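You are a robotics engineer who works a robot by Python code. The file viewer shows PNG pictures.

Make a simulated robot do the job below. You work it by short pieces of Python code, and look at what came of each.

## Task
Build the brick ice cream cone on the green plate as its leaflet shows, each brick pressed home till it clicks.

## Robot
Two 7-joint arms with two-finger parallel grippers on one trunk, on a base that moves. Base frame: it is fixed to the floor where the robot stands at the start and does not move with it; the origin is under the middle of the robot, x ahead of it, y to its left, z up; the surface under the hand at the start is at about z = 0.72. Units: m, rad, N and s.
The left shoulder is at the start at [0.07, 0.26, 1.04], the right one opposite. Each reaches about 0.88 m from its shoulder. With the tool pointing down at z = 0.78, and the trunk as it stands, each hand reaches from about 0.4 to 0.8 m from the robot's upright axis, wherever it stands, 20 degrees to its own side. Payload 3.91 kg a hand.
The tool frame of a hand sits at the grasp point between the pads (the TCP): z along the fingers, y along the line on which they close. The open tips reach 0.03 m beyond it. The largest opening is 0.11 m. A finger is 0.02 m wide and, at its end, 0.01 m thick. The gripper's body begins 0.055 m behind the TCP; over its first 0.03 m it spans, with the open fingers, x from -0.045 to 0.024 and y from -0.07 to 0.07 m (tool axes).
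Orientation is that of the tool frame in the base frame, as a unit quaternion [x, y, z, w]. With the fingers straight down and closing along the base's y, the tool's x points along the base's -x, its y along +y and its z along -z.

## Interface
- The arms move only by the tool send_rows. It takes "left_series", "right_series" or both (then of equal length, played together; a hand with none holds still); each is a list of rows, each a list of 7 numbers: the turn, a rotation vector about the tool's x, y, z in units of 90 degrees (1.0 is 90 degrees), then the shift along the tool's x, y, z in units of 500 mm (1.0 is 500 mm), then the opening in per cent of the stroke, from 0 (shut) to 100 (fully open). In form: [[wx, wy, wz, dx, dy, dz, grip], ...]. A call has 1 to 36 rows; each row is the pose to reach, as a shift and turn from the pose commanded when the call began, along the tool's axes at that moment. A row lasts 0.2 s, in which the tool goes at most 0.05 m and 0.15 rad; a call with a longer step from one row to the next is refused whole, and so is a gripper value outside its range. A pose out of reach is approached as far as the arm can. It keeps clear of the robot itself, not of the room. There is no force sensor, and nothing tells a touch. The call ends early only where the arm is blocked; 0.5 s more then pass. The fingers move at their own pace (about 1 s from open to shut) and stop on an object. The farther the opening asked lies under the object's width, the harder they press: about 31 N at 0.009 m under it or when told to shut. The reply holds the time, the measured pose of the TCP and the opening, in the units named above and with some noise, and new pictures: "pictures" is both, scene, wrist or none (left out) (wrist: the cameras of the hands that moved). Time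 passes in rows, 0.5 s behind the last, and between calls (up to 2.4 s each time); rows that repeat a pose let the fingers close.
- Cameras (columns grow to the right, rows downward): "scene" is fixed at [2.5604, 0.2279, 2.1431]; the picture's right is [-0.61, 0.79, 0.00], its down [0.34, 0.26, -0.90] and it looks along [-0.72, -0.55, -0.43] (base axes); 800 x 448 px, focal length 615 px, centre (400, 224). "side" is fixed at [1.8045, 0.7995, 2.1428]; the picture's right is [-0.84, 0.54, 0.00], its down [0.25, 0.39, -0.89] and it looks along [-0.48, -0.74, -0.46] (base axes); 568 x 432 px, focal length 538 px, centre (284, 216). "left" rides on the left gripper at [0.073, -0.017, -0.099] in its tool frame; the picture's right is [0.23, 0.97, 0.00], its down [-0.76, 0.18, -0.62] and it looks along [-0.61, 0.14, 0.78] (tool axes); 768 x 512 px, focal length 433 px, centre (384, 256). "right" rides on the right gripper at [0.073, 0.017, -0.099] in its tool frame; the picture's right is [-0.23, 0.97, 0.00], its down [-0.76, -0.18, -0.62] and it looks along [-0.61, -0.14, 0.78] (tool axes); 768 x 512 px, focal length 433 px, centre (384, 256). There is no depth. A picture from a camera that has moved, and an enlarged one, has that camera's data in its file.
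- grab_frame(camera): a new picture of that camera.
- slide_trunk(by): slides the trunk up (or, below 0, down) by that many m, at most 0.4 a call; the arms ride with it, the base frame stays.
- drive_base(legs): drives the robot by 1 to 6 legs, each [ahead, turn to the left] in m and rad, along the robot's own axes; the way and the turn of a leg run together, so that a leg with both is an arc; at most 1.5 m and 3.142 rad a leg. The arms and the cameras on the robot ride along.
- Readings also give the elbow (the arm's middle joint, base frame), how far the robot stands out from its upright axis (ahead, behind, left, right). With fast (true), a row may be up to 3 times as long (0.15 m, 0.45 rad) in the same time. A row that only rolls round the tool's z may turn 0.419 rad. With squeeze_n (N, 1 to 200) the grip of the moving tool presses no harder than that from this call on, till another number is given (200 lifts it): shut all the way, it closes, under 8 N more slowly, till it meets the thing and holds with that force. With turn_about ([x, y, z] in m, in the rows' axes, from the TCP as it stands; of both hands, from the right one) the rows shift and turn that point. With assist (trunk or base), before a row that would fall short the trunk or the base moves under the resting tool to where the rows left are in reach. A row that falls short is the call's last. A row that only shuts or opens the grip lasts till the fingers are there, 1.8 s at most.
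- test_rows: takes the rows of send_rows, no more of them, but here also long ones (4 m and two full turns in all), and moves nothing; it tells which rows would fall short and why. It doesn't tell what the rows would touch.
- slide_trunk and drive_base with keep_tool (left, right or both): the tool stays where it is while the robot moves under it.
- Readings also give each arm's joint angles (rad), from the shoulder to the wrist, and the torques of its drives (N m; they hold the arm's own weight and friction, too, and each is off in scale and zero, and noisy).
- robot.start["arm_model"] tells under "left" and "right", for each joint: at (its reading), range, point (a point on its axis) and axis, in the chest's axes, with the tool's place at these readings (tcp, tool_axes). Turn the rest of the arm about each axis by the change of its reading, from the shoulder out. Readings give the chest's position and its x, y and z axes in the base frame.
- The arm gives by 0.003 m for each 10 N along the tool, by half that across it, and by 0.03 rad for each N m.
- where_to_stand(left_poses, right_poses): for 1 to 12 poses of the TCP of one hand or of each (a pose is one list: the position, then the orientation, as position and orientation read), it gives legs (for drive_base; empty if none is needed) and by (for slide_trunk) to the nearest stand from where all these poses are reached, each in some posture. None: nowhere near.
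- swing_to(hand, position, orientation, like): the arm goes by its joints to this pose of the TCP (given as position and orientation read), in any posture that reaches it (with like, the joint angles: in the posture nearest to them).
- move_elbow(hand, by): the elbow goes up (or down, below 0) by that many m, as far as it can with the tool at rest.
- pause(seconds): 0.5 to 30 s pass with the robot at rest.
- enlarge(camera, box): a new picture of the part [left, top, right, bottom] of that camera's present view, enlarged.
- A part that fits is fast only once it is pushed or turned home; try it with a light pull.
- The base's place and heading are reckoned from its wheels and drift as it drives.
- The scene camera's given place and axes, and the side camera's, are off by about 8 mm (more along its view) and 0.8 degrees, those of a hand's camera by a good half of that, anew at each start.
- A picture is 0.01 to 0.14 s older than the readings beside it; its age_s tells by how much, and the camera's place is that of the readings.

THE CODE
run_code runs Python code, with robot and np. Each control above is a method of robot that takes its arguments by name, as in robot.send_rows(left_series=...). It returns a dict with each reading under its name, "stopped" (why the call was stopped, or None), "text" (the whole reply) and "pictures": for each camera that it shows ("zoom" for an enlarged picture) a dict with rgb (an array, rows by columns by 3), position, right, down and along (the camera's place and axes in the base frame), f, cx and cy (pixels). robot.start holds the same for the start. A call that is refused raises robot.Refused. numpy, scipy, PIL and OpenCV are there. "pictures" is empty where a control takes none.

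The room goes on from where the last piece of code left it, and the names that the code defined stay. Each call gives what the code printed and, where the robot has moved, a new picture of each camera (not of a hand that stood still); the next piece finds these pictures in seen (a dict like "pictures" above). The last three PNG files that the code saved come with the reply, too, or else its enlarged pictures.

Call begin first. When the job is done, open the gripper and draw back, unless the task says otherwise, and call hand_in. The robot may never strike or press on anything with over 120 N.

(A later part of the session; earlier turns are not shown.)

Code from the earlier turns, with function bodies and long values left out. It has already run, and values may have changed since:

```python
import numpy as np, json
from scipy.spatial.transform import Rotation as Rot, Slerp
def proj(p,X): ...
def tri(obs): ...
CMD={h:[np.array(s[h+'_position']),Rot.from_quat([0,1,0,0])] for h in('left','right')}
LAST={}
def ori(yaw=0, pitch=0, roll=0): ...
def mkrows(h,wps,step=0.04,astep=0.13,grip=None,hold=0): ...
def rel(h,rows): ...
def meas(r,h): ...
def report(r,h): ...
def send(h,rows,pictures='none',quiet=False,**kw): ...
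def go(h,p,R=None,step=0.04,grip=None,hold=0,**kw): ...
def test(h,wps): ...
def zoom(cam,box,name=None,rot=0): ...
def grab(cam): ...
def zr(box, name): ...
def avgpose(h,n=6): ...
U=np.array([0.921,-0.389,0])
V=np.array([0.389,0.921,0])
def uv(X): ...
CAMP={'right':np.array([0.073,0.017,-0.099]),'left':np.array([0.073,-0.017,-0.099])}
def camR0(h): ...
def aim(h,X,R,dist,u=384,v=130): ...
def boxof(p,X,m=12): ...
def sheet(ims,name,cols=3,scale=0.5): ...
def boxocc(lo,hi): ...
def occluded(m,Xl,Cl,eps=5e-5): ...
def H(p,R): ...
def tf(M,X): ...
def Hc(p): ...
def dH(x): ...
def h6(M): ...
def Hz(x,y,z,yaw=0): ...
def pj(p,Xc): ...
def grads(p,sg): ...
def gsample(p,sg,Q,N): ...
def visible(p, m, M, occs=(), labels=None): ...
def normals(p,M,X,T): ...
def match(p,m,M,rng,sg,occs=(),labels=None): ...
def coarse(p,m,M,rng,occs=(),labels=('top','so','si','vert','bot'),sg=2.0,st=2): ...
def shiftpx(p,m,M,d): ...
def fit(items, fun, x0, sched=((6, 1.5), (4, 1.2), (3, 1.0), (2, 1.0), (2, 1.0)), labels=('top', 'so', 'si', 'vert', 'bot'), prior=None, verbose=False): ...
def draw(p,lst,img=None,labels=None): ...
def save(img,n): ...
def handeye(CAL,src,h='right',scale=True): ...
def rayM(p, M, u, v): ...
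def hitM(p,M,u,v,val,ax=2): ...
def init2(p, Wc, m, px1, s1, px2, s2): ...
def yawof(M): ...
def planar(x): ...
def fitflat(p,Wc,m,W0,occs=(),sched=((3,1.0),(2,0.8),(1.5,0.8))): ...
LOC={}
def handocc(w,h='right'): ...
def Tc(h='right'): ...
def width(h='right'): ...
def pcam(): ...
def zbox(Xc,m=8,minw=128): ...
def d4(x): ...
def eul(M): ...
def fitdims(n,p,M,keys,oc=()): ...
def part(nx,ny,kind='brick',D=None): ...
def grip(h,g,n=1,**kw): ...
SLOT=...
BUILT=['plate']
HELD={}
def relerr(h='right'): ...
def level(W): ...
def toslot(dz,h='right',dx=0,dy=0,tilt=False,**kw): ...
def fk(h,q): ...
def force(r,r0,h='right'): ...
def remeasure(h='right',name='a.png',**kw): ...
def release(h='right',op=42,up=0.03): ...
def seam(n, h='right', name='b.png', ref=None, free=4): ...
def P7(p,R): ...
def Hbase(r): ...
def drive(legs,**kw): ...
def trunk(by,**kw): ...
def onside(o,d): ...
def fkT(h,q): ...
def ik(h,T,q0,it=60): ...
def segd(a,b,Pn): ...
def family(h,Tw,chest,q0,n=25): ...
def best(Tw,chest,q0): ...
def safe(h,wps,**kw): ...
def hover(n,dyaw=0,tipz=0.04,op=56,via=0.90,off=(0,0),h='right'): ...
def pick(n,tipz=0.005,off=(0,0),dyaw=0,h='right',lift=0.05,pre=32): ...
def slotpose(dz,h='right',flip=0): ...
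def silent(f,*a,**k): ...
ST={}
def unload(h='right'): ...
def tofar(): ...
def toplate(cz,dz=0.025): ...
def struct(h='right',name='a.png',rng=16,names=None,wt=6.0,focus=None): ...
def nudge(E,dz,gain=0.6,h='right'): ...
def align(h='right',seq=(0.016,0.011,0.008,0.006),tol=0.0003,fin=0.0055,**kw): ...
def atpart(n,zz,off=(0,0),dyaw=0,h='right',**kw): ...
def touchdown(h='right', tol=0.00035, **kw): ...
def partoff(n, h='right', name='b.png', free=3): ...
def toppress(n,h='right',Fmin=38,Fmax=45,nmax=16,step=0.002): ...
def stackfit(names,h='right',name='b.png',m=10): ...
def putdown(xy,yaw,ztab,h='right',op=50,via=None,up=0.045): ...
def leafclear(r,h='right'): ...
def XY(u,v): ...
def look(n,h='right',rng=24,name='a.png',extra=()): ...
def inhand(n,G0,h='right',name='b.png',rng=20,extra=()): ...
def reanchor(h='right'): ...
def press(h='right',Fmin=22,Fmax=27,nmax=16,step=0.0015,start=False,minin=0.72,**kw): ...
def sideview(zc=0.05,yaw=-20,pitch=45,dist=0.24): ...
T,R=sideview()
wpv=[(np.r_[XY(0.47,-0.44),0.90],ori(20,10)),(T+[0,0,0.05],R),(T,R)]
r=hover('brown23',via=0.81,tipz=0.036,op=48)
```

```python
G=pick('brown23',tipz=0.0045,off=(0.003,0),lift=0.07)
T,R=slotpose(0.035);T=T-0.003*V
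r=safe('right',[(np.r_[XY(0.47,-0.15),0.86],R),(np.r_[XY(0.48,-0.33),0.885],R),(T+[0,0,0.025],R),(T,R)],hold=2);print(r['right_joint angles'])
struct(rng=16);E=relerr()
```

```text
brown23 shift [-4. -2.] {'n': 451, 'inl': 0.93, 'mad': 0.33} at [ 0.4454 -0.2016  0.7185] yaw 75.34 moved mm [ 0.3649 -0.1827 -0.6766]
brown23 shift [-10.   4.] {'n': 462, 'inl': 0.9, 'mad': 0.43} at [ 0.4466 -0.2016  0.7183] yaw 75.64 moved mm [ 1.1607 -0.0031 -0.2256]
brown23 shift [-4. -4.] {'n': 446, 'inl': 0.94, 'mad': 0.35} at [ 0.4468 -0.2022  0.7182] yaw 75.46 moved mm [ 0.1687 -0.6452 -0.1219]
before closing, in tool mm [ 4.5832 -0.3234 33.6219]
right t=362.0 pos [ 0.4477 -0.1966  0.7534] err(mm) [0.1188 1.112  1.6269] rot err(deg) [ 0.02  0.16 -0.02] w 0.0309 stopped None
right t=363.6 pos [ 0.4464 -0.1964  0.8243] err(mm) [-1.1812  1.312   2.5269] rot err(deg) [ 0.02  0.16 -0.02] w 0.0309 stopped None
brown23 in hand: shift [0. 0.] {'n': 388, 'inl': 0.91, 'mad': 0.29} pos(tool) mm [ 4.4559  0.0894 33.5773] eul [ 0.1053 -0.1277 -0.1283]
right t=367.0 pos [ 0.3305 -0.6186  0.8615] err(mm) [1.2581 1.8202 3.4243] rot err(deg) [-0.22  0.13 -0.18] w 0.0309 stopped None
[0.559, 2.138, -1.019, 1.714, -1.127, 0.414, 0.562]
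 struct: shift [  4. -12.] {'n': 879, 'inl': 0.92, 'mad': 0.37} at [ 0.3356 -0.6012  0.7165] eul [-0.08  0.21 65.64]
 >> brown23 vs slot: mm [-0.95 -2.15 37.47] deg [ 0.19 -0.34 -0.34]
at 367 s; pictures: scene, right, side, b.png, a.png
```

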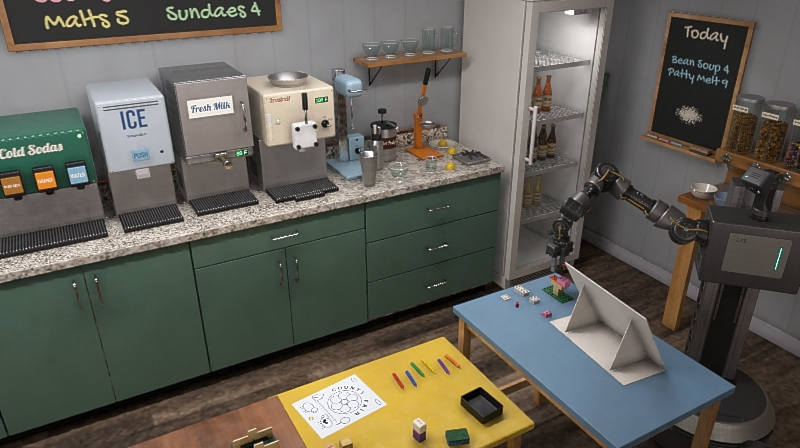

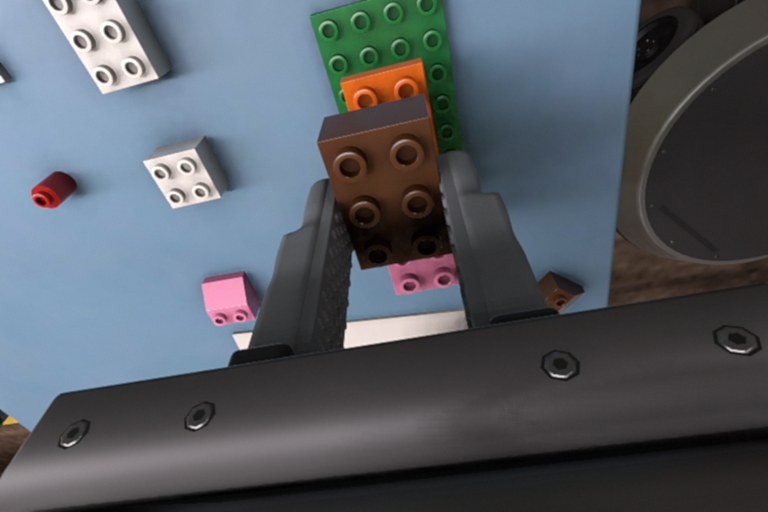

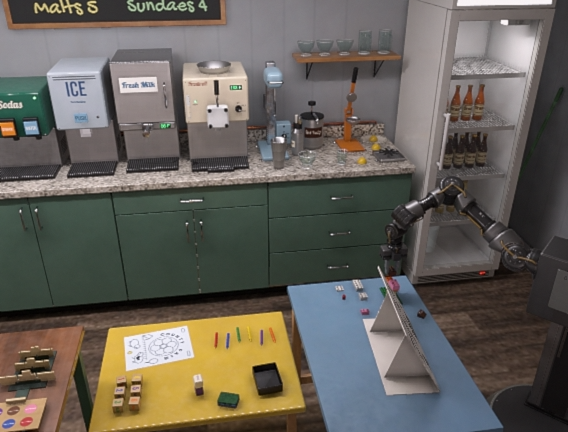

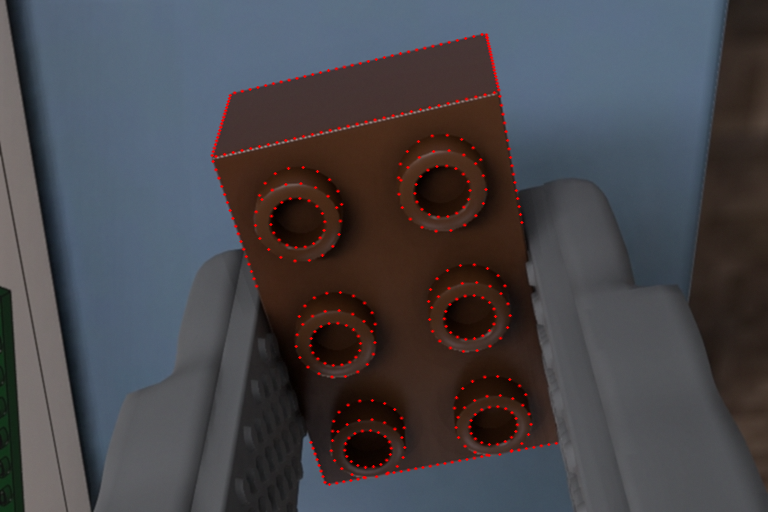

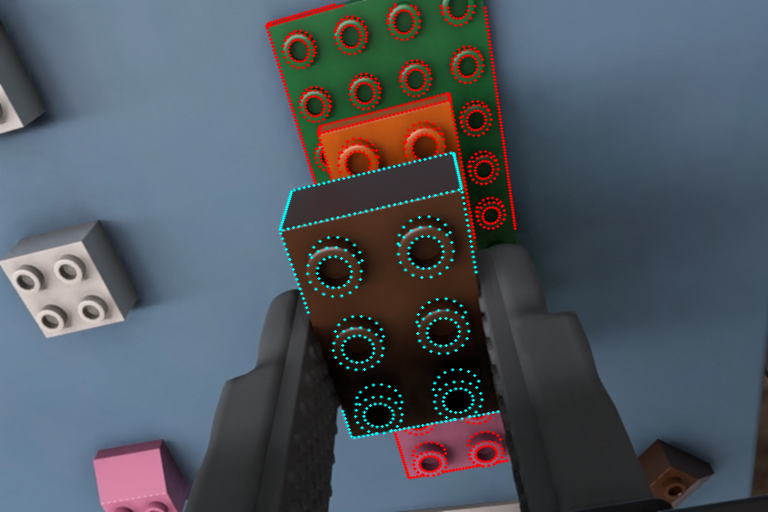

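```python
def nudge(E,dz,gain=0.6,h='right',tx=0.0,ty=0.0):
    n,G=HELD[h];S=LOC['plate']@SLOT[n]
    d=level(S)[:3,:3]@np.r_[-gain*(E[:2,3]-[tx,ty]),dz-E[2,3]];a=-gain*yawof(E) if abs(yawof(E))>0.3 else 0
    R=Rot.from_euler('z',a,degrees=True)*CMD[h][1];c=tf(Tc(h),[G[:3,3]])[0]+d
    return go(h,c-R.apply(G[:3,3]),R,step=0.01,hold=1,quiet=True)
def descend(seq,h='right',**kw):
    n,G=HELD[h];HELD[h]=(n,inhand(n,G,h,rng=10));E=silent(relerr,h)
    for i,(dz,tx) in enumerate(seq):
        nudge(E,dz,0.7,h,tx);silent(struct,h,**kw);print(LAST['out'].split('at')[0],end='');E=relerr(h)
    return E
def touchdown(h='right',tol=0.00048,zin=0.00395,nmax=18,**kw):
    E=silent(relerr,h);ST.update(r0=LAST['r'],z0=CMD[h][0][2]-E[2,3],G0=HELD[h][1].copy(),zp=LOC['plate'][2,3])
    for k in range(nmax):
        lat=np.linalg.norm(E[:2,3]);sink=(ST['zp']-LOC['plate'][2,3]);gain=0.4
        if E[2,3]<zin and lat<0.0006: print('entered');return E,True
        if sink>0.0022: dz=E[2,3]+sink
        elif lat<tol: dz=E[2,3]-0.0007;gain=0.15
        elif E[2,3]>0.0052: dz=E[2,3]-0.0007
        else: dz=E[2,3]
        r=nudge(E,dz,gain,h);E=silent(remeasure,h,**kw)
        print('td off',(E[:3,3]*1000).round(2),'deg',eul(E).round(2),'F',force(r,ST['r0'],h).round(1),'sink %.1f'%((ST['zp']-LOC['plate'][2,3])*1000))
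    return E,False
E=descend([(0.028,-0.002),(0.024,-0.002)])
if E[0,3]<-0.0008:
    E=descend([(0.015,-0.0018),(0.009,-0.001),(0.0065,-0.0004)])
    E,ok=touchdown()
```

```text
brown23 in hand: shift [0. 0.] {'n': 390, 'inl': 0.89, 'mad': 0.45} pos(tool) mm [ 4.7261  0.2586 33.2969] eul [ 0.4474  0.0456 -0.1134]
 struct: shift [2. 2.] {'n': 903, 'inl': 0.93, 'mad': 0.35}  >> brown23 vs slot: mm [-2.3  -0.9  27.36] deg [ 0.53 -0.16  0.2 ]
 struct: shift [-2.  4.] {'n': 899, 'inl': 0.93, 'mad': 0.31}  >> brown23 vs slot: mm [-2.66  0.35 22.94] deg [ 0.57 -0.13  0.16]
brown23 in hand: shift [0. 0.] {'n': 390, 'inl': 0.9, 'mad': 0.43} pos(tool) mm [ 4.7138  0.2277 33.3272] eul [ 0.3865  0.0438 -0.1181]
 struct: shift [-2.  2.] {'n': 833, 'inl': 0.94, 'mad': 0.3}  >> brown23 vs slot: mm [-2.45  0.83 15.34] deg [ 0.42 -0.13  0.13]
 struct: shift [0. 0.] {'n': 825, 'inl': 0.93, 'mad': 0.32}  >> brown23 vs slot: mm [-1.62  0.04  9.85] deg [ 0.47 -0.14  0.13]
 struct: shift [ 0. -2.] {'n': 809, 'inl': 0.93, 'mad': 0.33}  >> brown23 vs slot: mm [-0.41 -0.2   6.13] deg [ 0.5  -0.18  0.17]
td off [-0.67 -0.31  5.5 ] deg [ 0.57 -0.13  0.13] F [-0.1 -0.3 -2. ] sink -0.0
td off [-0.25  0.59  4.54] deg [ 0.51 -0.1   0.14] F [-0.4 -0.6 -1.4] sink -0.3
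td off [-0.16  0.61  4.49] deg [ 0.48 -0.12  0.14] F [-1.   0.5 -0.3] sink -0.3
td off [-0.15  0.62  4.46] deg [ 0.5  -0.12  0.13] F [-0.3 -0.4 -1.1] sink -0.3
td off [-0.19  0.55  4.31] deg [ 0.5  -0.12  0.14] F [-0.6  0.4 -0.5] sink -0.5
td off [-0.2   0.54  4.25] deg [ 0.5  -0.12  0.13] F [-0.7 -0.5 -1.1] sink -0.5
td off [0.45 0.12 4.11] deg [ 0.58 -0.16  0.13] F [-0.8 -0.3 -0.7] sink -0.7
td off [ 0.19 -0.14  4.14] deg [ 0.89 -0.15 -0.17] F [-0.9  0.4 -0.3] sink -0.1
td off [0.1  0.27 3.5 ] deg [ 0.52  0.1  -0.04] F [-0.4 -0.6 -0.7] sink 0.0
entered
at 376 s; pictures: scene, right, side, b.png, a.png
```

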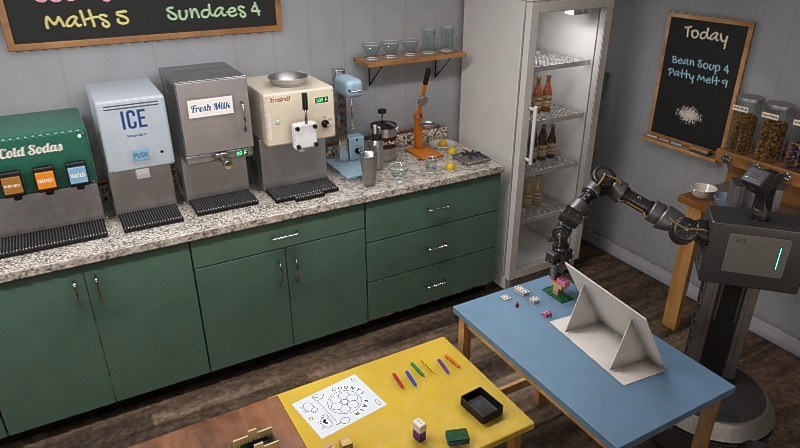

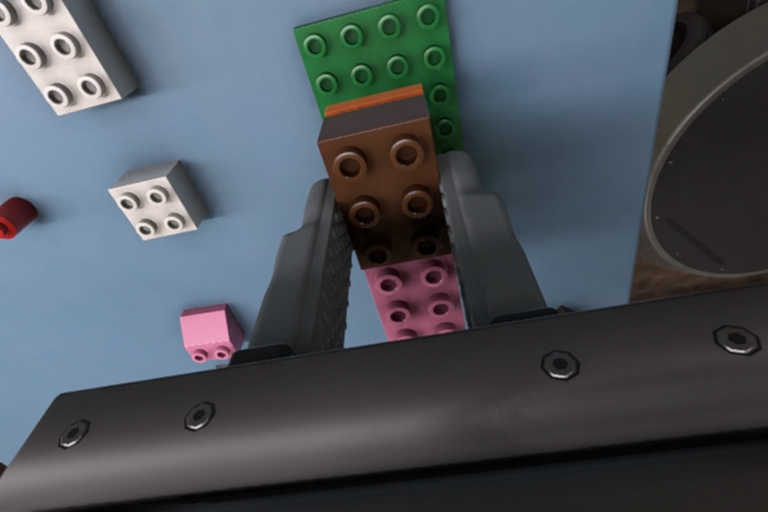

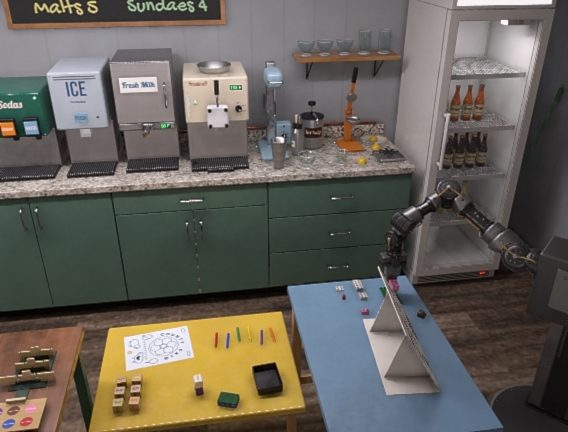

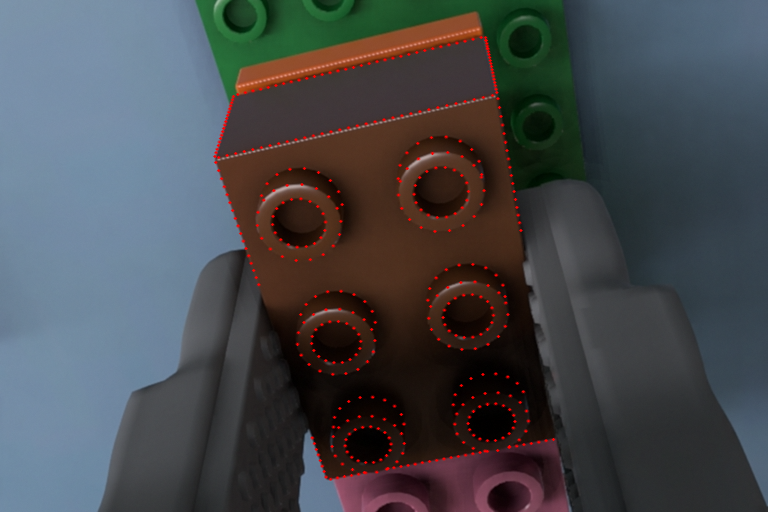

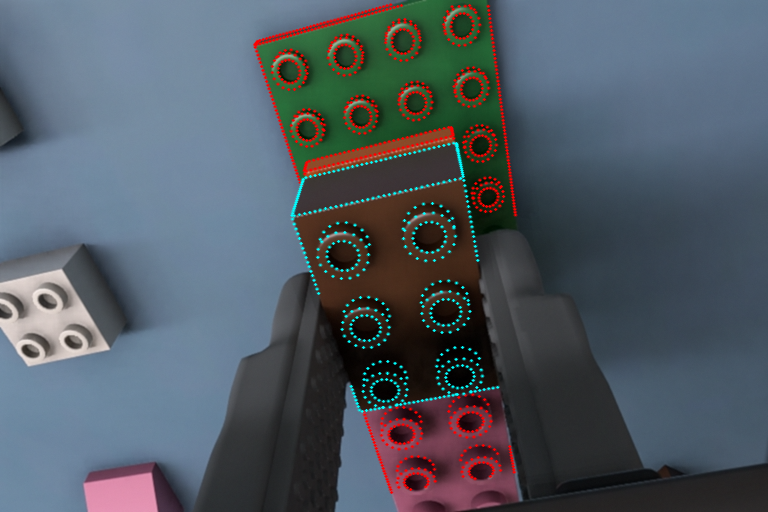

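```python
E=press(Fmin=21,Fmax=26)
```

```text
cmd 1.8 F [-0.8 -0.3  0.9] off mm [0.09 0.26 3.48] deg [ 0.51  0.17 -0.05] slip 0.1 plate eul [-0.06 -0.1  65.61] [0.93, 0.94]
cmd 0.3 F [-1.1 -0.8  4. ] off mm [0.1  0.28 3.23] deg [ 0.43  0.36 -0.09] slip 0.1 plate eul [ 0.01 -0.28 65.65] [0.92, 0.94]
cmd -1.2 F [-1.8 -0.3  7.3] off mm [0.11 0.26 3.06] deg [ 0.41  0.42 -0.1 ] slip 0.1 plate eul [ 0.01 -0.34 65.66] [0.93, 0.94]
cmd -2.7 F [-1.7 -1.3 12.1] off mm [0.12 0.29 2.89] deg [ 0.16  0.6  -0.11] slip 0.0 plate eul [ 0.26 -0.52 65.66] [0.92, 0.92]
cmd -4.2 F [ 0.4 -1.4 10.2] off mm [0.11 0.26 0.92] deg [ 0.11  0.43 -0.12] slip 0.0 plate eul [ 0.31 -0.4  65.66] [0.92, 0.94]
cmd -5.7 F [ 0.9 -0.7 13.7] off mm [0.08 0.3  0.39] deg [ 0.11 -0.2  -0.03] slip 0.2 plate eul [ 0.33 -0.23 65.63] [0.89, 0.89]
cmd -7.2 F [ 0.7  0.4 14.6] off mm [0.12 0.29 0.32] deg [ 0.23 -0.27 -0.03] slip 0.2 plate eul [ 0.25 -0.2  65.64] [0.84, 0.9]
cmd -8.7 F [ 1.   0.6 20.2] off mm [0.13 0.32 0.28] deg [ 0.2  -0.3  -0.06] slip 0.2 plate eul [ 0.28 -0.16 65.66] [0.85, 0.9]
cmd -10.2 F [ 0.7 -1.3 21.6] off mm [0.1  0.33 0.3 ] deg [ 0.18 -0.31 -0.06] slip 0.2 plate eul [ 0.31 -0.14 65.66] [0.86, 0.89]
at 381 s; pictures: scene, right, side, b.png, a.png
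```

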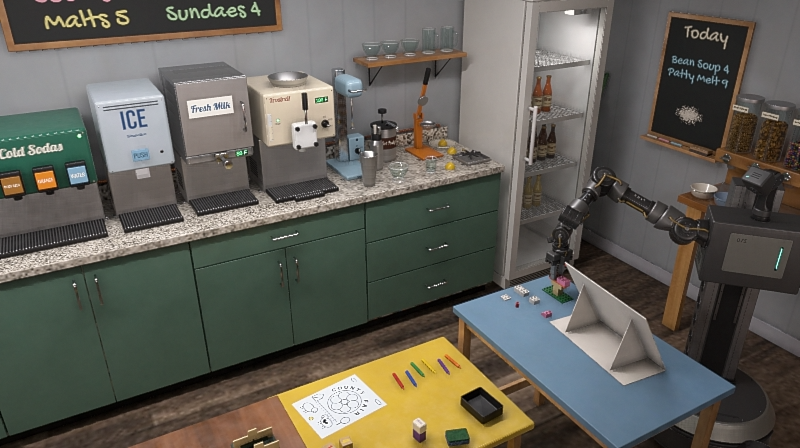

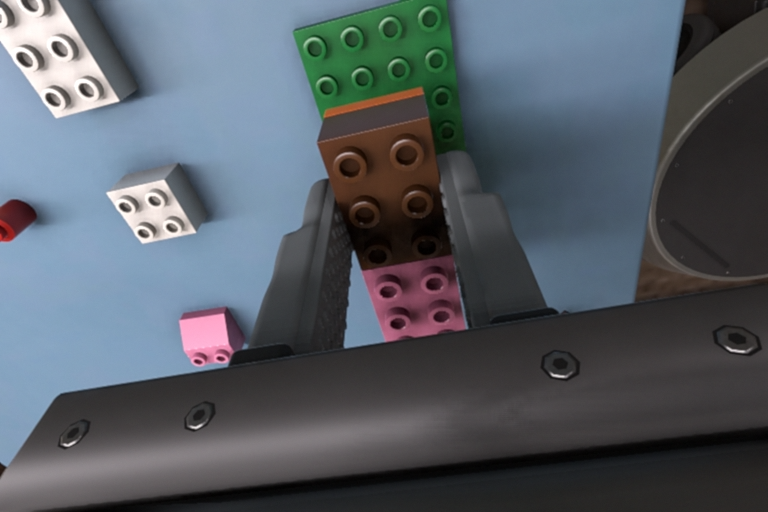

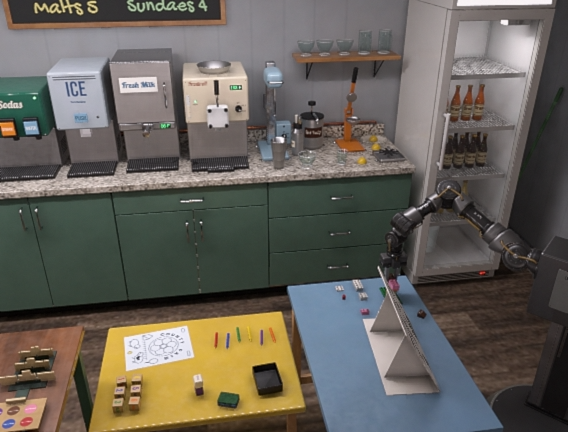

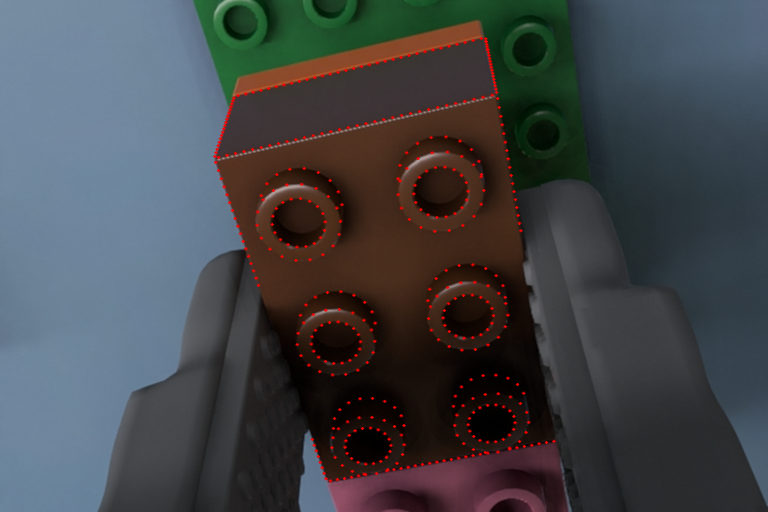

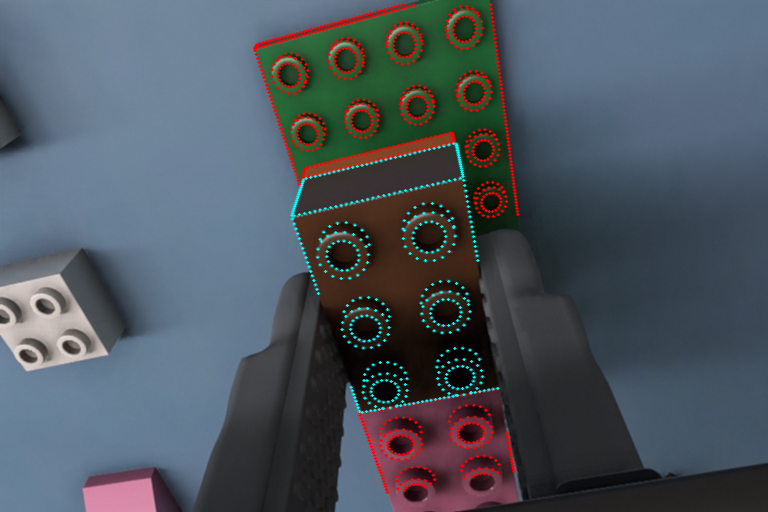

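```python
unload();r=release(up=0.05)
def sidecheck(groups,zc=0.055):
    global wpv
    T,R=sideview(zc);z=max(CMD['right'][0][2]+0.015,0.90)
    wpv=[(np.r_[XY(0.46,-0.44),z],ori(20,10)),(T+[0,0,0.04],R),(T,R)]
    r=safe('right',[(np.r_[CMD['right'][0][:2],z],None)]+wpv,step=0.03,hold=2,grip=100)
    struct(rng=14,wt=0,name=None)
    for g_,nm in zip(groups,'abc'): stackfit(g_,name=nm+'.png')
def leaveside():
    return safe('right',[wpv[1],wpv[0]],quiet=True)
sidecheck([BUILT,['tan24','orange','pink23','brown23']])
```

```text
unloaded F [-0.4 -0.1 -0.1]
right t=383.7 pos [ 0.3293 -0.6152  0.8724] err(mm) [-0.9109  2.6492  1.249 ] rot err(deg) [-0.32  0.07  0.  ] w 0.0459 stopped None
right t=390.3 pos [ 0.2371 -0.5544  0.8219] err(mm) [-3.004  -0.9131  3.0491] rot err(deg) [ 0.   -0.05 -0.2 ] w 0.1096 stopped None
 struct: shift [8. 0.] {'n': 2796, 'inl': 0.7, 'mad': 0.53} at [ 0.3392 -0.5986  0.7178] eul [ 0.04  0.05 65.7 ]
{'n': 2803, 'inl': 0.73, 'mad': 0.5} {'tanA': -0.04, 'tanB': 0.23, 'tan24': 0.31, 'orange': 0.24, 'pink23': 0.06, 'brown23': 0.05}
{'n': 1234, 'inl': 0.62, 'mad': 0.65} {'orange': -0.21, 'pink23': -0.13, 'brown23': -0.2}
at 390 s; pictures: scene, right, side, a.png, b.png
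```

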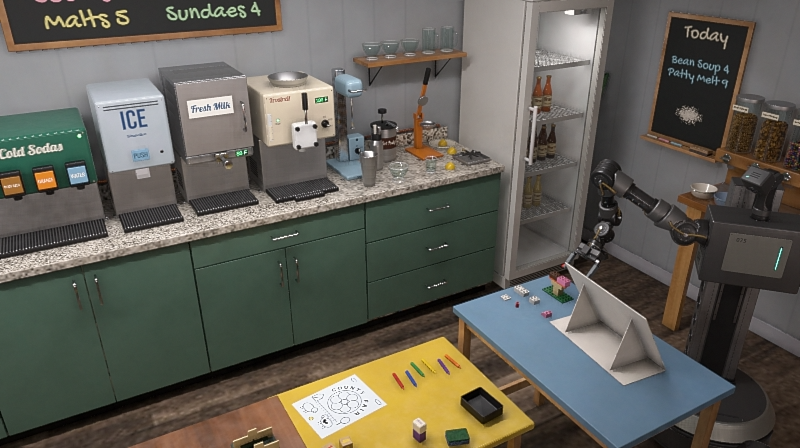

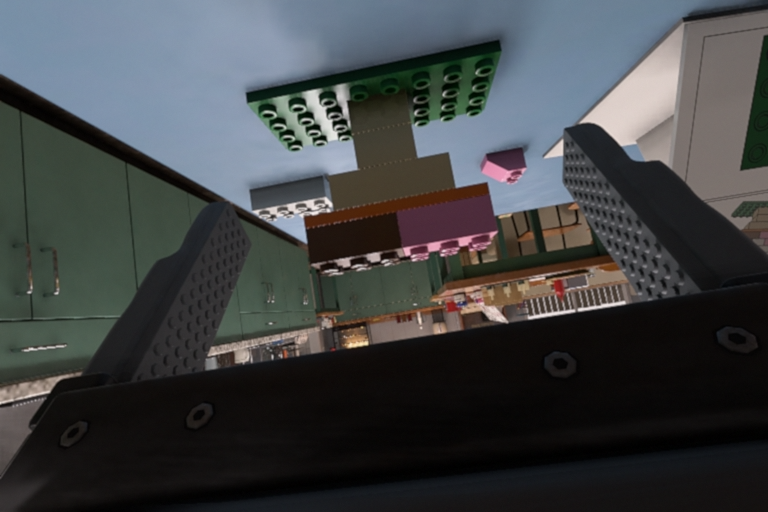

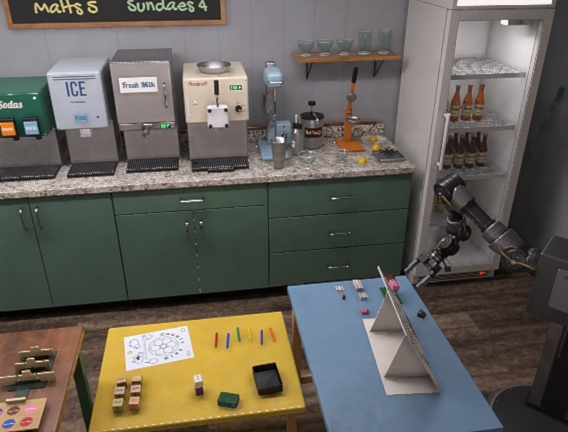

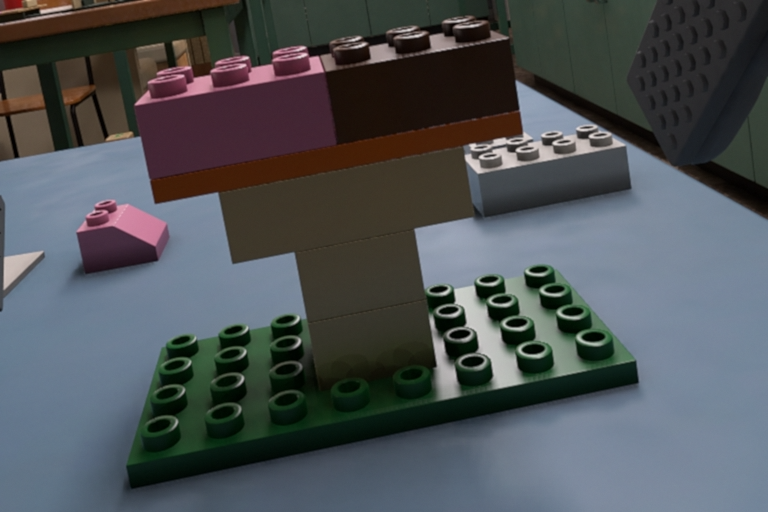

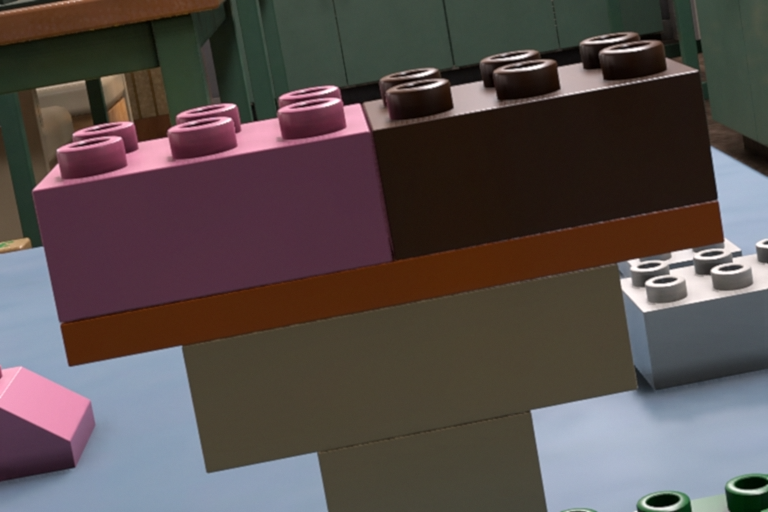

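```python
r=leaveside()
r=safe('right',[(np.r_[XY(0.56,-0.45),0.90],ori(60))],quiet=True)
r=hover('white22',via=0.89,tipz=0.036,op=48);print(leafclear(r));p,M=look('white22',rng=60)
```

```text
right t=398.2 pos [ 0.4511 -0.6521  0.7851] err(mm) [-0.9663  2.6347  0.6   ] rot err(deg) [-0.22  0.13 -0.32] w 0.0522 stopped None
elbow [0.3534, -0.4411, 1.1651] q [-0.904, 2.269, -1.1, 1.274, 0.653, 0.653, 1.522]
[0.257 0.124 0.144]
white22 shift [-14. -28.] {'n': 363, 'inl': 0.91, 'mad': 0.26} at [ 0.4517 -0.6576  0.7182] yaw 65.78 moved mm [-0.3995 -2.8698 -1.2744]
at 398 s; pictures: scene, right, side, a.png
```

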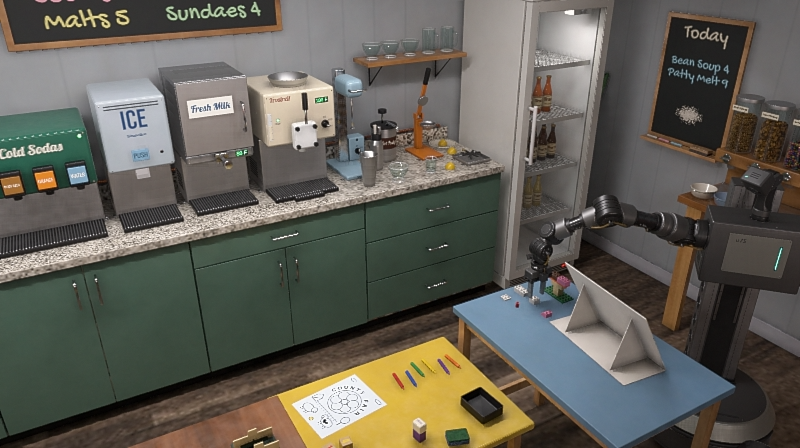

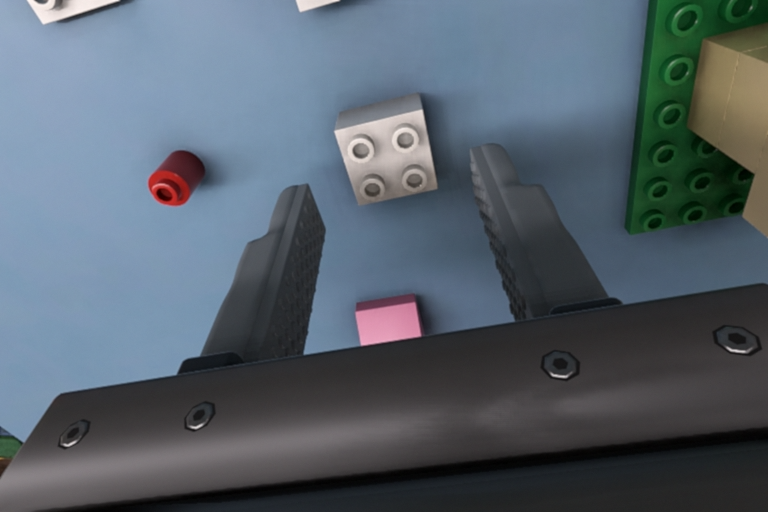

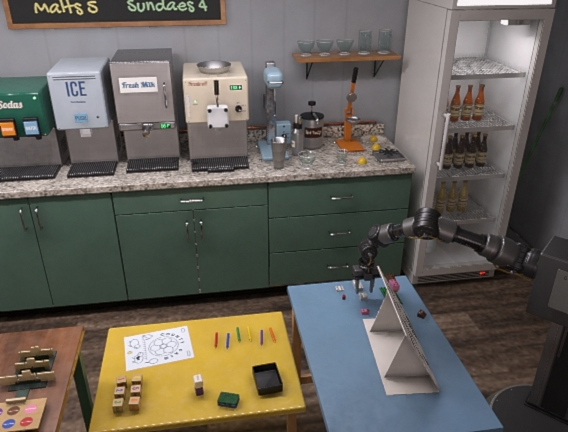

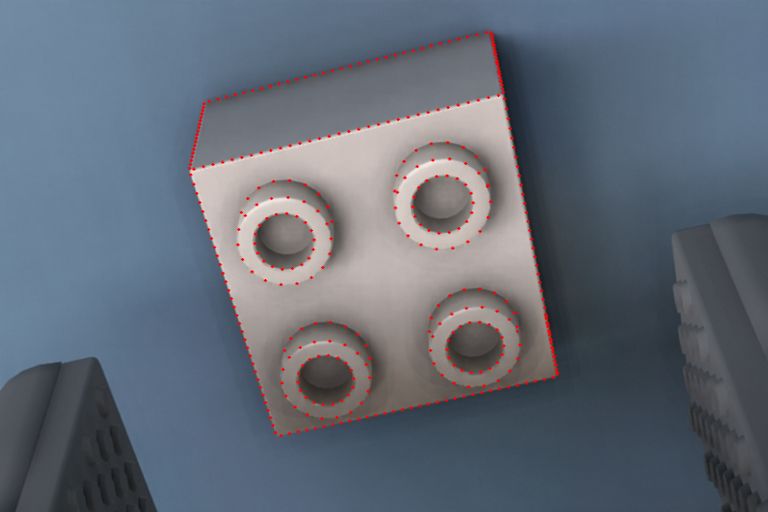

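```python
G=pick('white22',tipz=0.0045,lift=0.13);print(leafclear(LAST['r']))
T,R=slotpose(0.025)
r=safe('right',[(T+[0,0,0.02],R),(T,R)],step=0.03,hold=2);print(r['right_joint angles'],leafclear(r))
struct(rng=14);E=relerr()
```

```text
white22 shift [2. 2.] {'n': 346, 'inl': 0.82, 'mad': 0.41} at [ 0.4519 -0.6568  0.7174] yaw 65.80 moved mm [ 0.2348  0.8498 -0.8672]
white22 shift [10.  0.] {'n': 345, 'inl': 0.83, 'mad': 0.46} at [ 0.451  -0.6564  0.7179] yaw 65.83 moved mm [-0.894   0.3223  0.4927]
white22 shift [-2.  4.] {'n': 348, 'inl': 0.81, 'mad': 0.43} at [ 0.4514 -0.6562  0.7177] yaw 65.86 moved mm [ 0.4389  0.2424 -0.1551]
before closing, in tool mm [ 0.5992 -0.3012 33.6551]
right t=402.4 pos [ 0.4515 -0.6542  0.7524] err(mm) [0.0831 1.3202 1.0489] rot err(deg) [-0.22  0.13  0.09] w 0.0307 stopped None
right t=404.9 pos [ 0.4506 -0.6523  0.8844] err(mm) [-0.8169  3.2202  3.0489] rot err(deg) [-0.22  0.13  0.09] w 0.0307 stopped None
white22 in hand: shift [0. 2.] {'n': 290, 'inl': 0.77, 'mad': 0.39} pos(tool) mm [ 0.3542 -0.0206 33.61  ] eul [-0.0643 -0.201  -0.3441]
[0.331 0.165 0.145]
right t=407.7 pos [ 0.3386 -0.5979  0.8662] err(mm) [-0.759   0.4015  0.2171] rot err(deg) [-0.22  0.13 -0.12] w 0.0307 stopped None
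[-0.597, 2.508, -1.426, 1.831, 0.59, 0.52, 1.187] [0.374 0.208 0.16 ]
 struct: shift [  2. -16.] {'n': 754, 'inl': 0.8, 'mad': 0.42} at [ 0.3381 -0.6     0.7191] eul [-0.16  0.06 65.69]
 >> white22 vs slot: mm [ 1.58 -0.74 23.64] deg [ 0.09 -0.26  0.01]
at 408 s; pictures: scene, right, side, b.png, a.png
```

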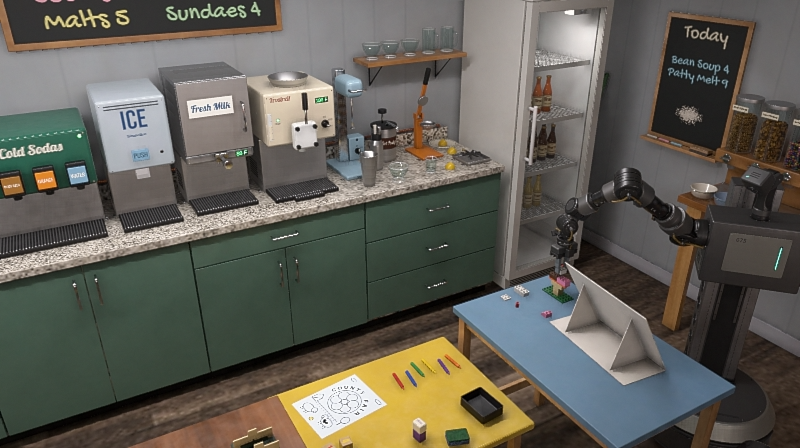

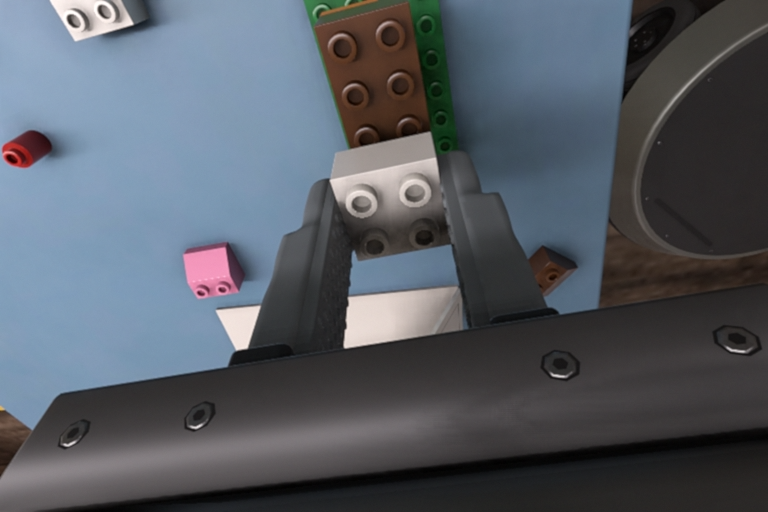

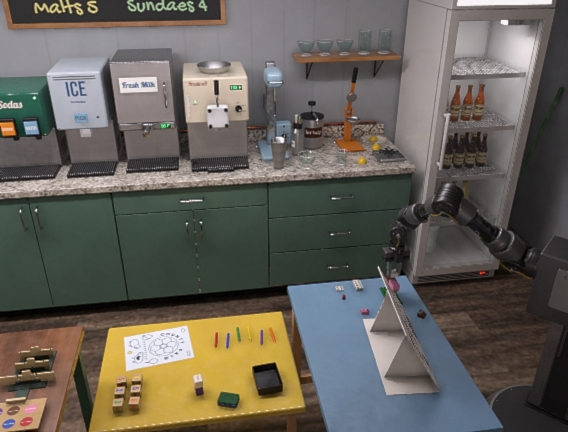

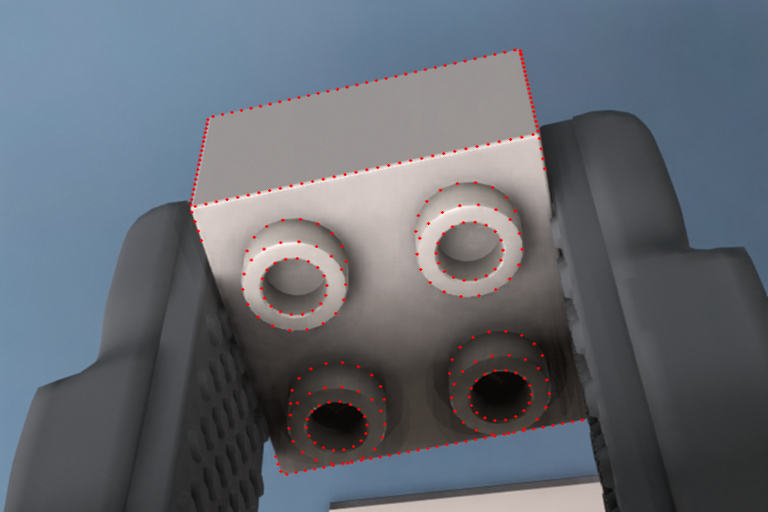

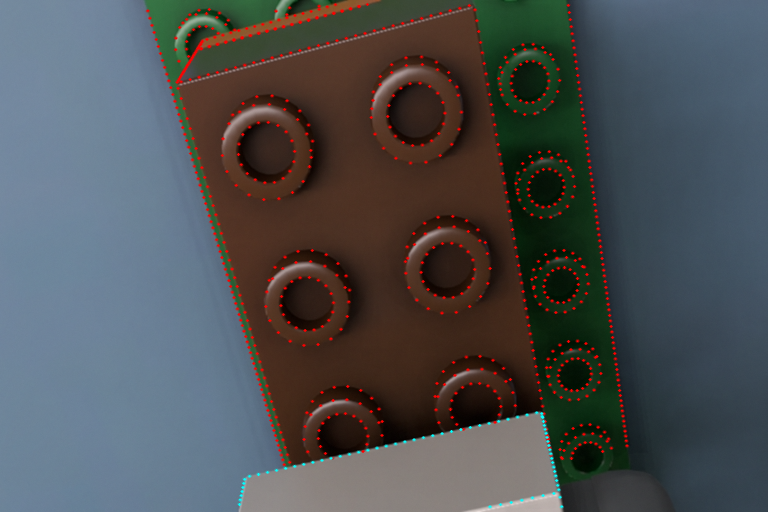

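```python
E=descend([(0.015,0),(0.009,0),(0.0065,0)])
E,ok=touchdown()
if ok: E=press(Fmin=23,Fmax=27,minin=0.6)
```

```text
white22 in hand: shift [0. 0.] {'n': 291, 'inl': 0.85, 'mad': 0.32} pos(tool) mm [ 0.5863  0.2118 33.3106] eul [ 0.3612 -0.0857 -0.2073]
 struct: shift [2. 2.] {'n': 820, 'inl': 0.9, 'mad': 0.39}  >> white22 vs slot: mm [-0.15 -0.53 15.6 ] deg [ 0.49 -0.14  0.2 ]
 struct: shift [-2. -4.] {'n': 783, 'inl': 0.94, 'mad': 0.37}  >> white22 vs slot: mm [ 0.43  0.19 10.33] deg [ 0.54 -0.15  0.22]
 struct: shift [0. 0.] {'n': 793, 'inl': 0.92, 'mad': 0.38}  >> white22 vs slot: mm [ 0.23 -0.05  5.71] deg [ 0.58 -0.18  0.22]
td off [ 0.22 -0.    6.04] deg [ 0.56 -0.21  0.19] F [-0.3 -0.5 -0.6] sink 1.0
td off [0.77 0.7  4.76] deg [ 0.52 -0.19  0.18] F [ 0.4 -0.1  0.9] sink 0.4
td off [ 1.17 -0.76  4.79] deg [ 0.53 -0.2   0.22] F [-0.8  1.3  2.6] sink 0.4
td off [ 0.33 -0.32  4.43] deg [ 0.46 -0.16  0.15] F [-0.7  1.   1.2] sink 0.2
td off [-0.23  0.17  3.73] deg [ 0.5  -0.16  0.1 ] F [-0.7  1.   3.7] sink 0.1
entered
cmd 2.1 F [-1.3 -0.6  1.7] off mm [-0.2   0.17  3.6 ] deg [ 0.49 -0.11  0.1 ] slip -0.0 plate eul [-0.17  0.01 65.7 ] [0.85, 0.93]
cmd 0.6 F [-0.9  0.1  5.1] off mm [-0.22  0.18  3.35] deg [ 0.44 -0.09  0.11] slip -0.0 plate eul [-0.12 -0.02 65.67] [0.85, 0.94]
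cmd -0.9 F [-0.7  0.6  8.4] off mm [-0.21  0.18  3.17] deg [ 0.41 -0.07  0.13] slip 0.0 plate eul [-0.08 -0.04 65.67] [0.85, 0.94]
cmd -2.4 F [-0.8  0.6 12.1] off mm [-0.21  0.18  2.72] deg [ 0.29 -0.01  0.13] slip -0.0 plate eul [ 0.02 -0.12 65.66] [0.84, 0.93]
cmd -3.9 F [-0.8  0.   9. ] off mm [-0.17  0.15  0.29] deg [ 0.31 -0.11  0.1 ] slip -0.0 plate eul [-0.   -0.07 65.67] [0.84, 0.93]
cmd -5.4 F [ 0.5  0.8 10.9] off mm [-0.17  0.16  0.25] deg [ 0.28 -0.09  0.1 ] slip -0.0 plate eul [ 0.03 -0.09 65.67] [0.83, 0.94]
cmd -6.9 F [-1.5  2.  17.3] off mm [-0.17  0.17  0.25] deg [ 0.27 -0.08  0.1 ] slip -0.0 plate eul [ 0.04 -0.1  65.67] [0.84, 0.93]
cmd -8.4 F [-1.1  2.  19.6] off mm [-0.17  0.17  0.25] deg [ 0.27 -0.06  0.1 ] slip -0.0 plate eul [ 0.04 -0.12 65.67] [0.81, 0.93]
cmd -9.9 F [-1.2  0.1 22.5] off mm [-0.17  0.17  0.27] deg [ 0.24 -0.04  0.1 ] slip -0.0 plate eul [ 0.11 -0.15 65.68] [0.83, 0.92]
cmd -11.4 F [-1.6  0.7 23. ] off mm [-0.17  0.15  0.25] deg [ 0.25 -0.05  0.1 ] slip -0.0 plate eul [ 0.1  -0.13 65.69] [0.84, 0.93]
cmd -12.9 F [-1.9  2.1 30.3] off mm [-0.17  0.16  0.26] deg [ 0.28 -0.06  0.11] slip 0.0 plate eul [ 0.21 -0.2  65.7 ] [0.85, 0.92]
at 419 s; pictures: scene, right, left, side, b.png, a.png
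```

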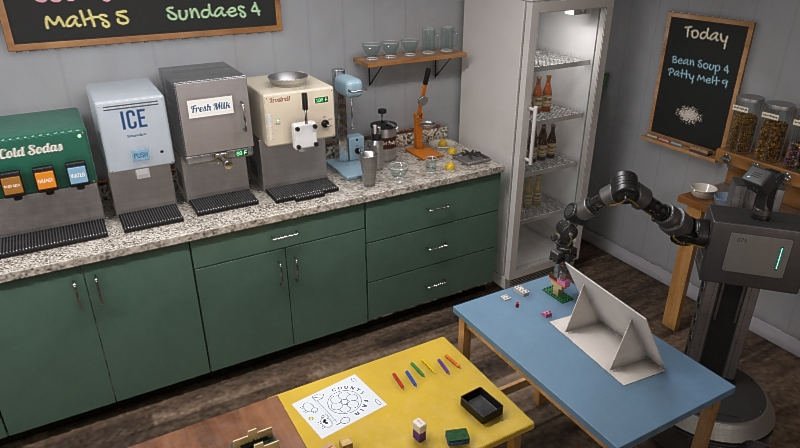

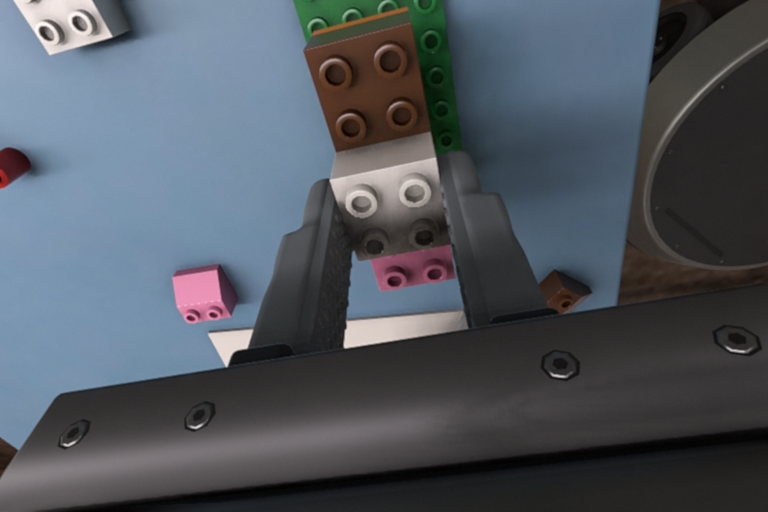

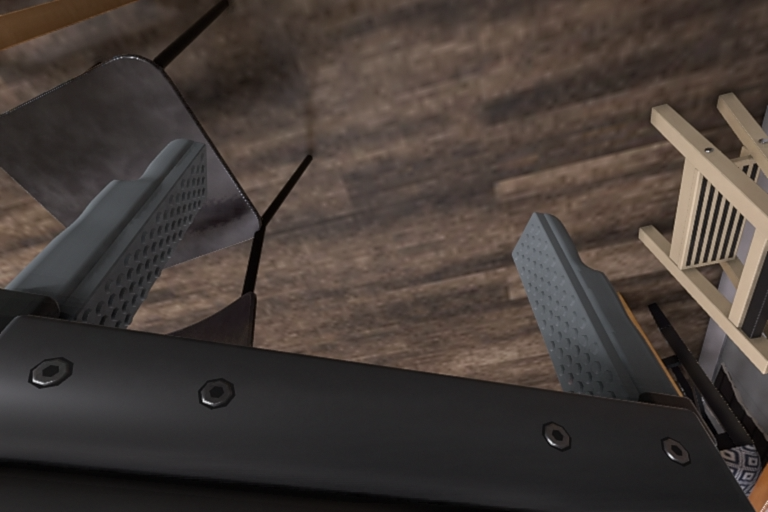

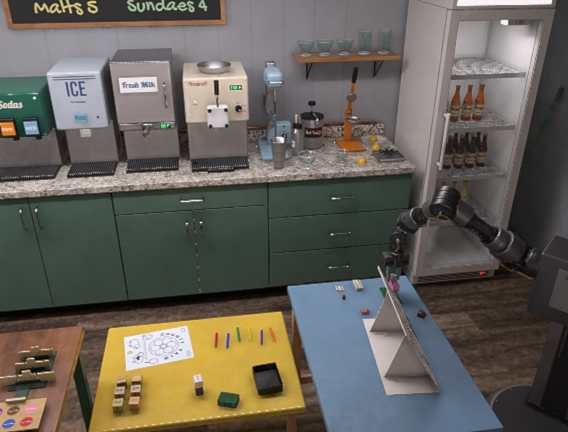

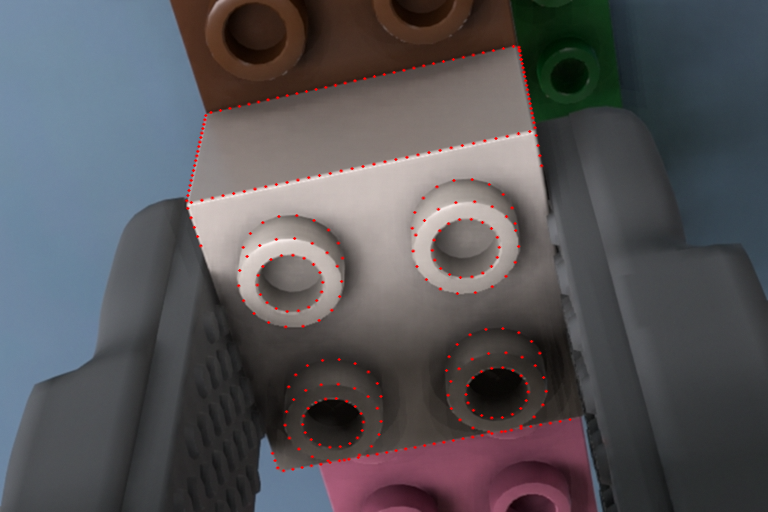

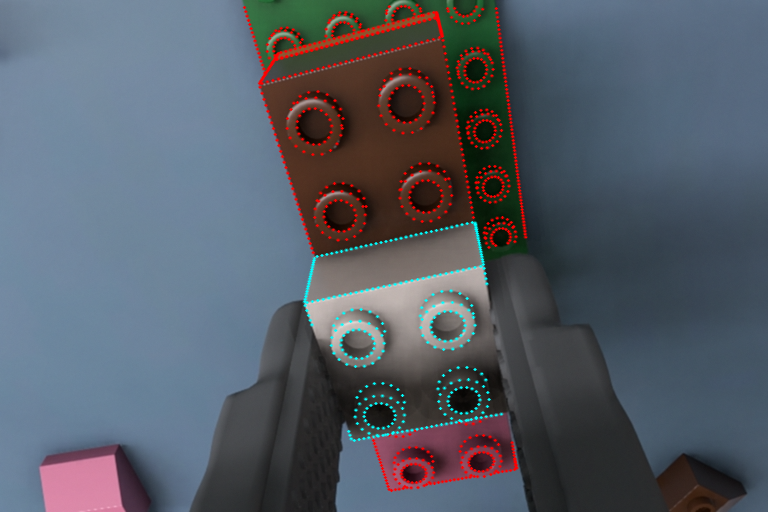

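```python
unload();r=release(up=0.05)
g=LOC['brownS'];print(g[:3,3],uv(g[:3,3]),yawof(g))
r=safe('right',[(np.r_[XY(0.46,-0.36),0.895],ori(70)),(np.r_[g[:2,3]-0.02*U[:2],0.83],ori(70))],grip=50,hold=2);print(r['right_joint angles'],leafclear(r))
p,M=look('brownS',rng=50)
g=LOC['brownS'];c=g[:3,3];mid=np.r_[XY(0.42,-0.33),0.89]
test('right',[(mid,ori(70)),(mid,ori(150)),(mid,ori(230)),(mid,ori(293)),(np.r_[c[:2],0.82],ori(293)),(np.r_[c[:2],0.752],ori(293))])
test('right',[(np.r_[c[:2],0.82],ori(113)),(np.r_[c[:2],0.752],ori(113)),(mid,ori(113)),(mid,ori(180)),(mid,ori(245)),((0.325,-0.63,0.88),ori(245)),((0.325,-0.63,0.83),ori(245))])
```

```text
unloaded F [-0.6  0.6  1.8]
right t=422.0 pos [ 0.3355 -0.5993  0.8933] err(mm) [-2.4109  0.5793  2.1711] rot err(deg) [-0.25 -0.03  0.04] w 0.0456 stopped None
[ 0.3307 -0.4243  0.7195] [ 0.4696 -0.2621  0.7195] 112.99626123954575
right t=424.4 pos [ 0.3143 -0.4128  0.8333] err(mm) [2.0261 3.7247 3.3   ] rot err(deg) [-0.16  0.03 -0.04] w 0.055 stopped None
[0.093, 2.307, -0.744, 2.421, -0.658, 0.115, 1.243] [0.446 0.221 0.126]
brownS shift [ 30. -50.] {'n': 349, 'inl': 0.43, 'mad': 0.25} at [ 0.3244 -0.427   0.7199] yaw 113.02 moved mm [-6.3125 -2.691   0.4084]
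right hand would fall short: row 4, 5, 6 (row 4: joint 2, 7 at its end (1 is at the shoulder); short by 0.003 m and 0.332 rad; another posture of the arm reaches the last pose; with assist the robot looks for a place from which the rows are in reach)
every row is in reach
at 424 s; pictures: scene, right, left, side, a.png
```

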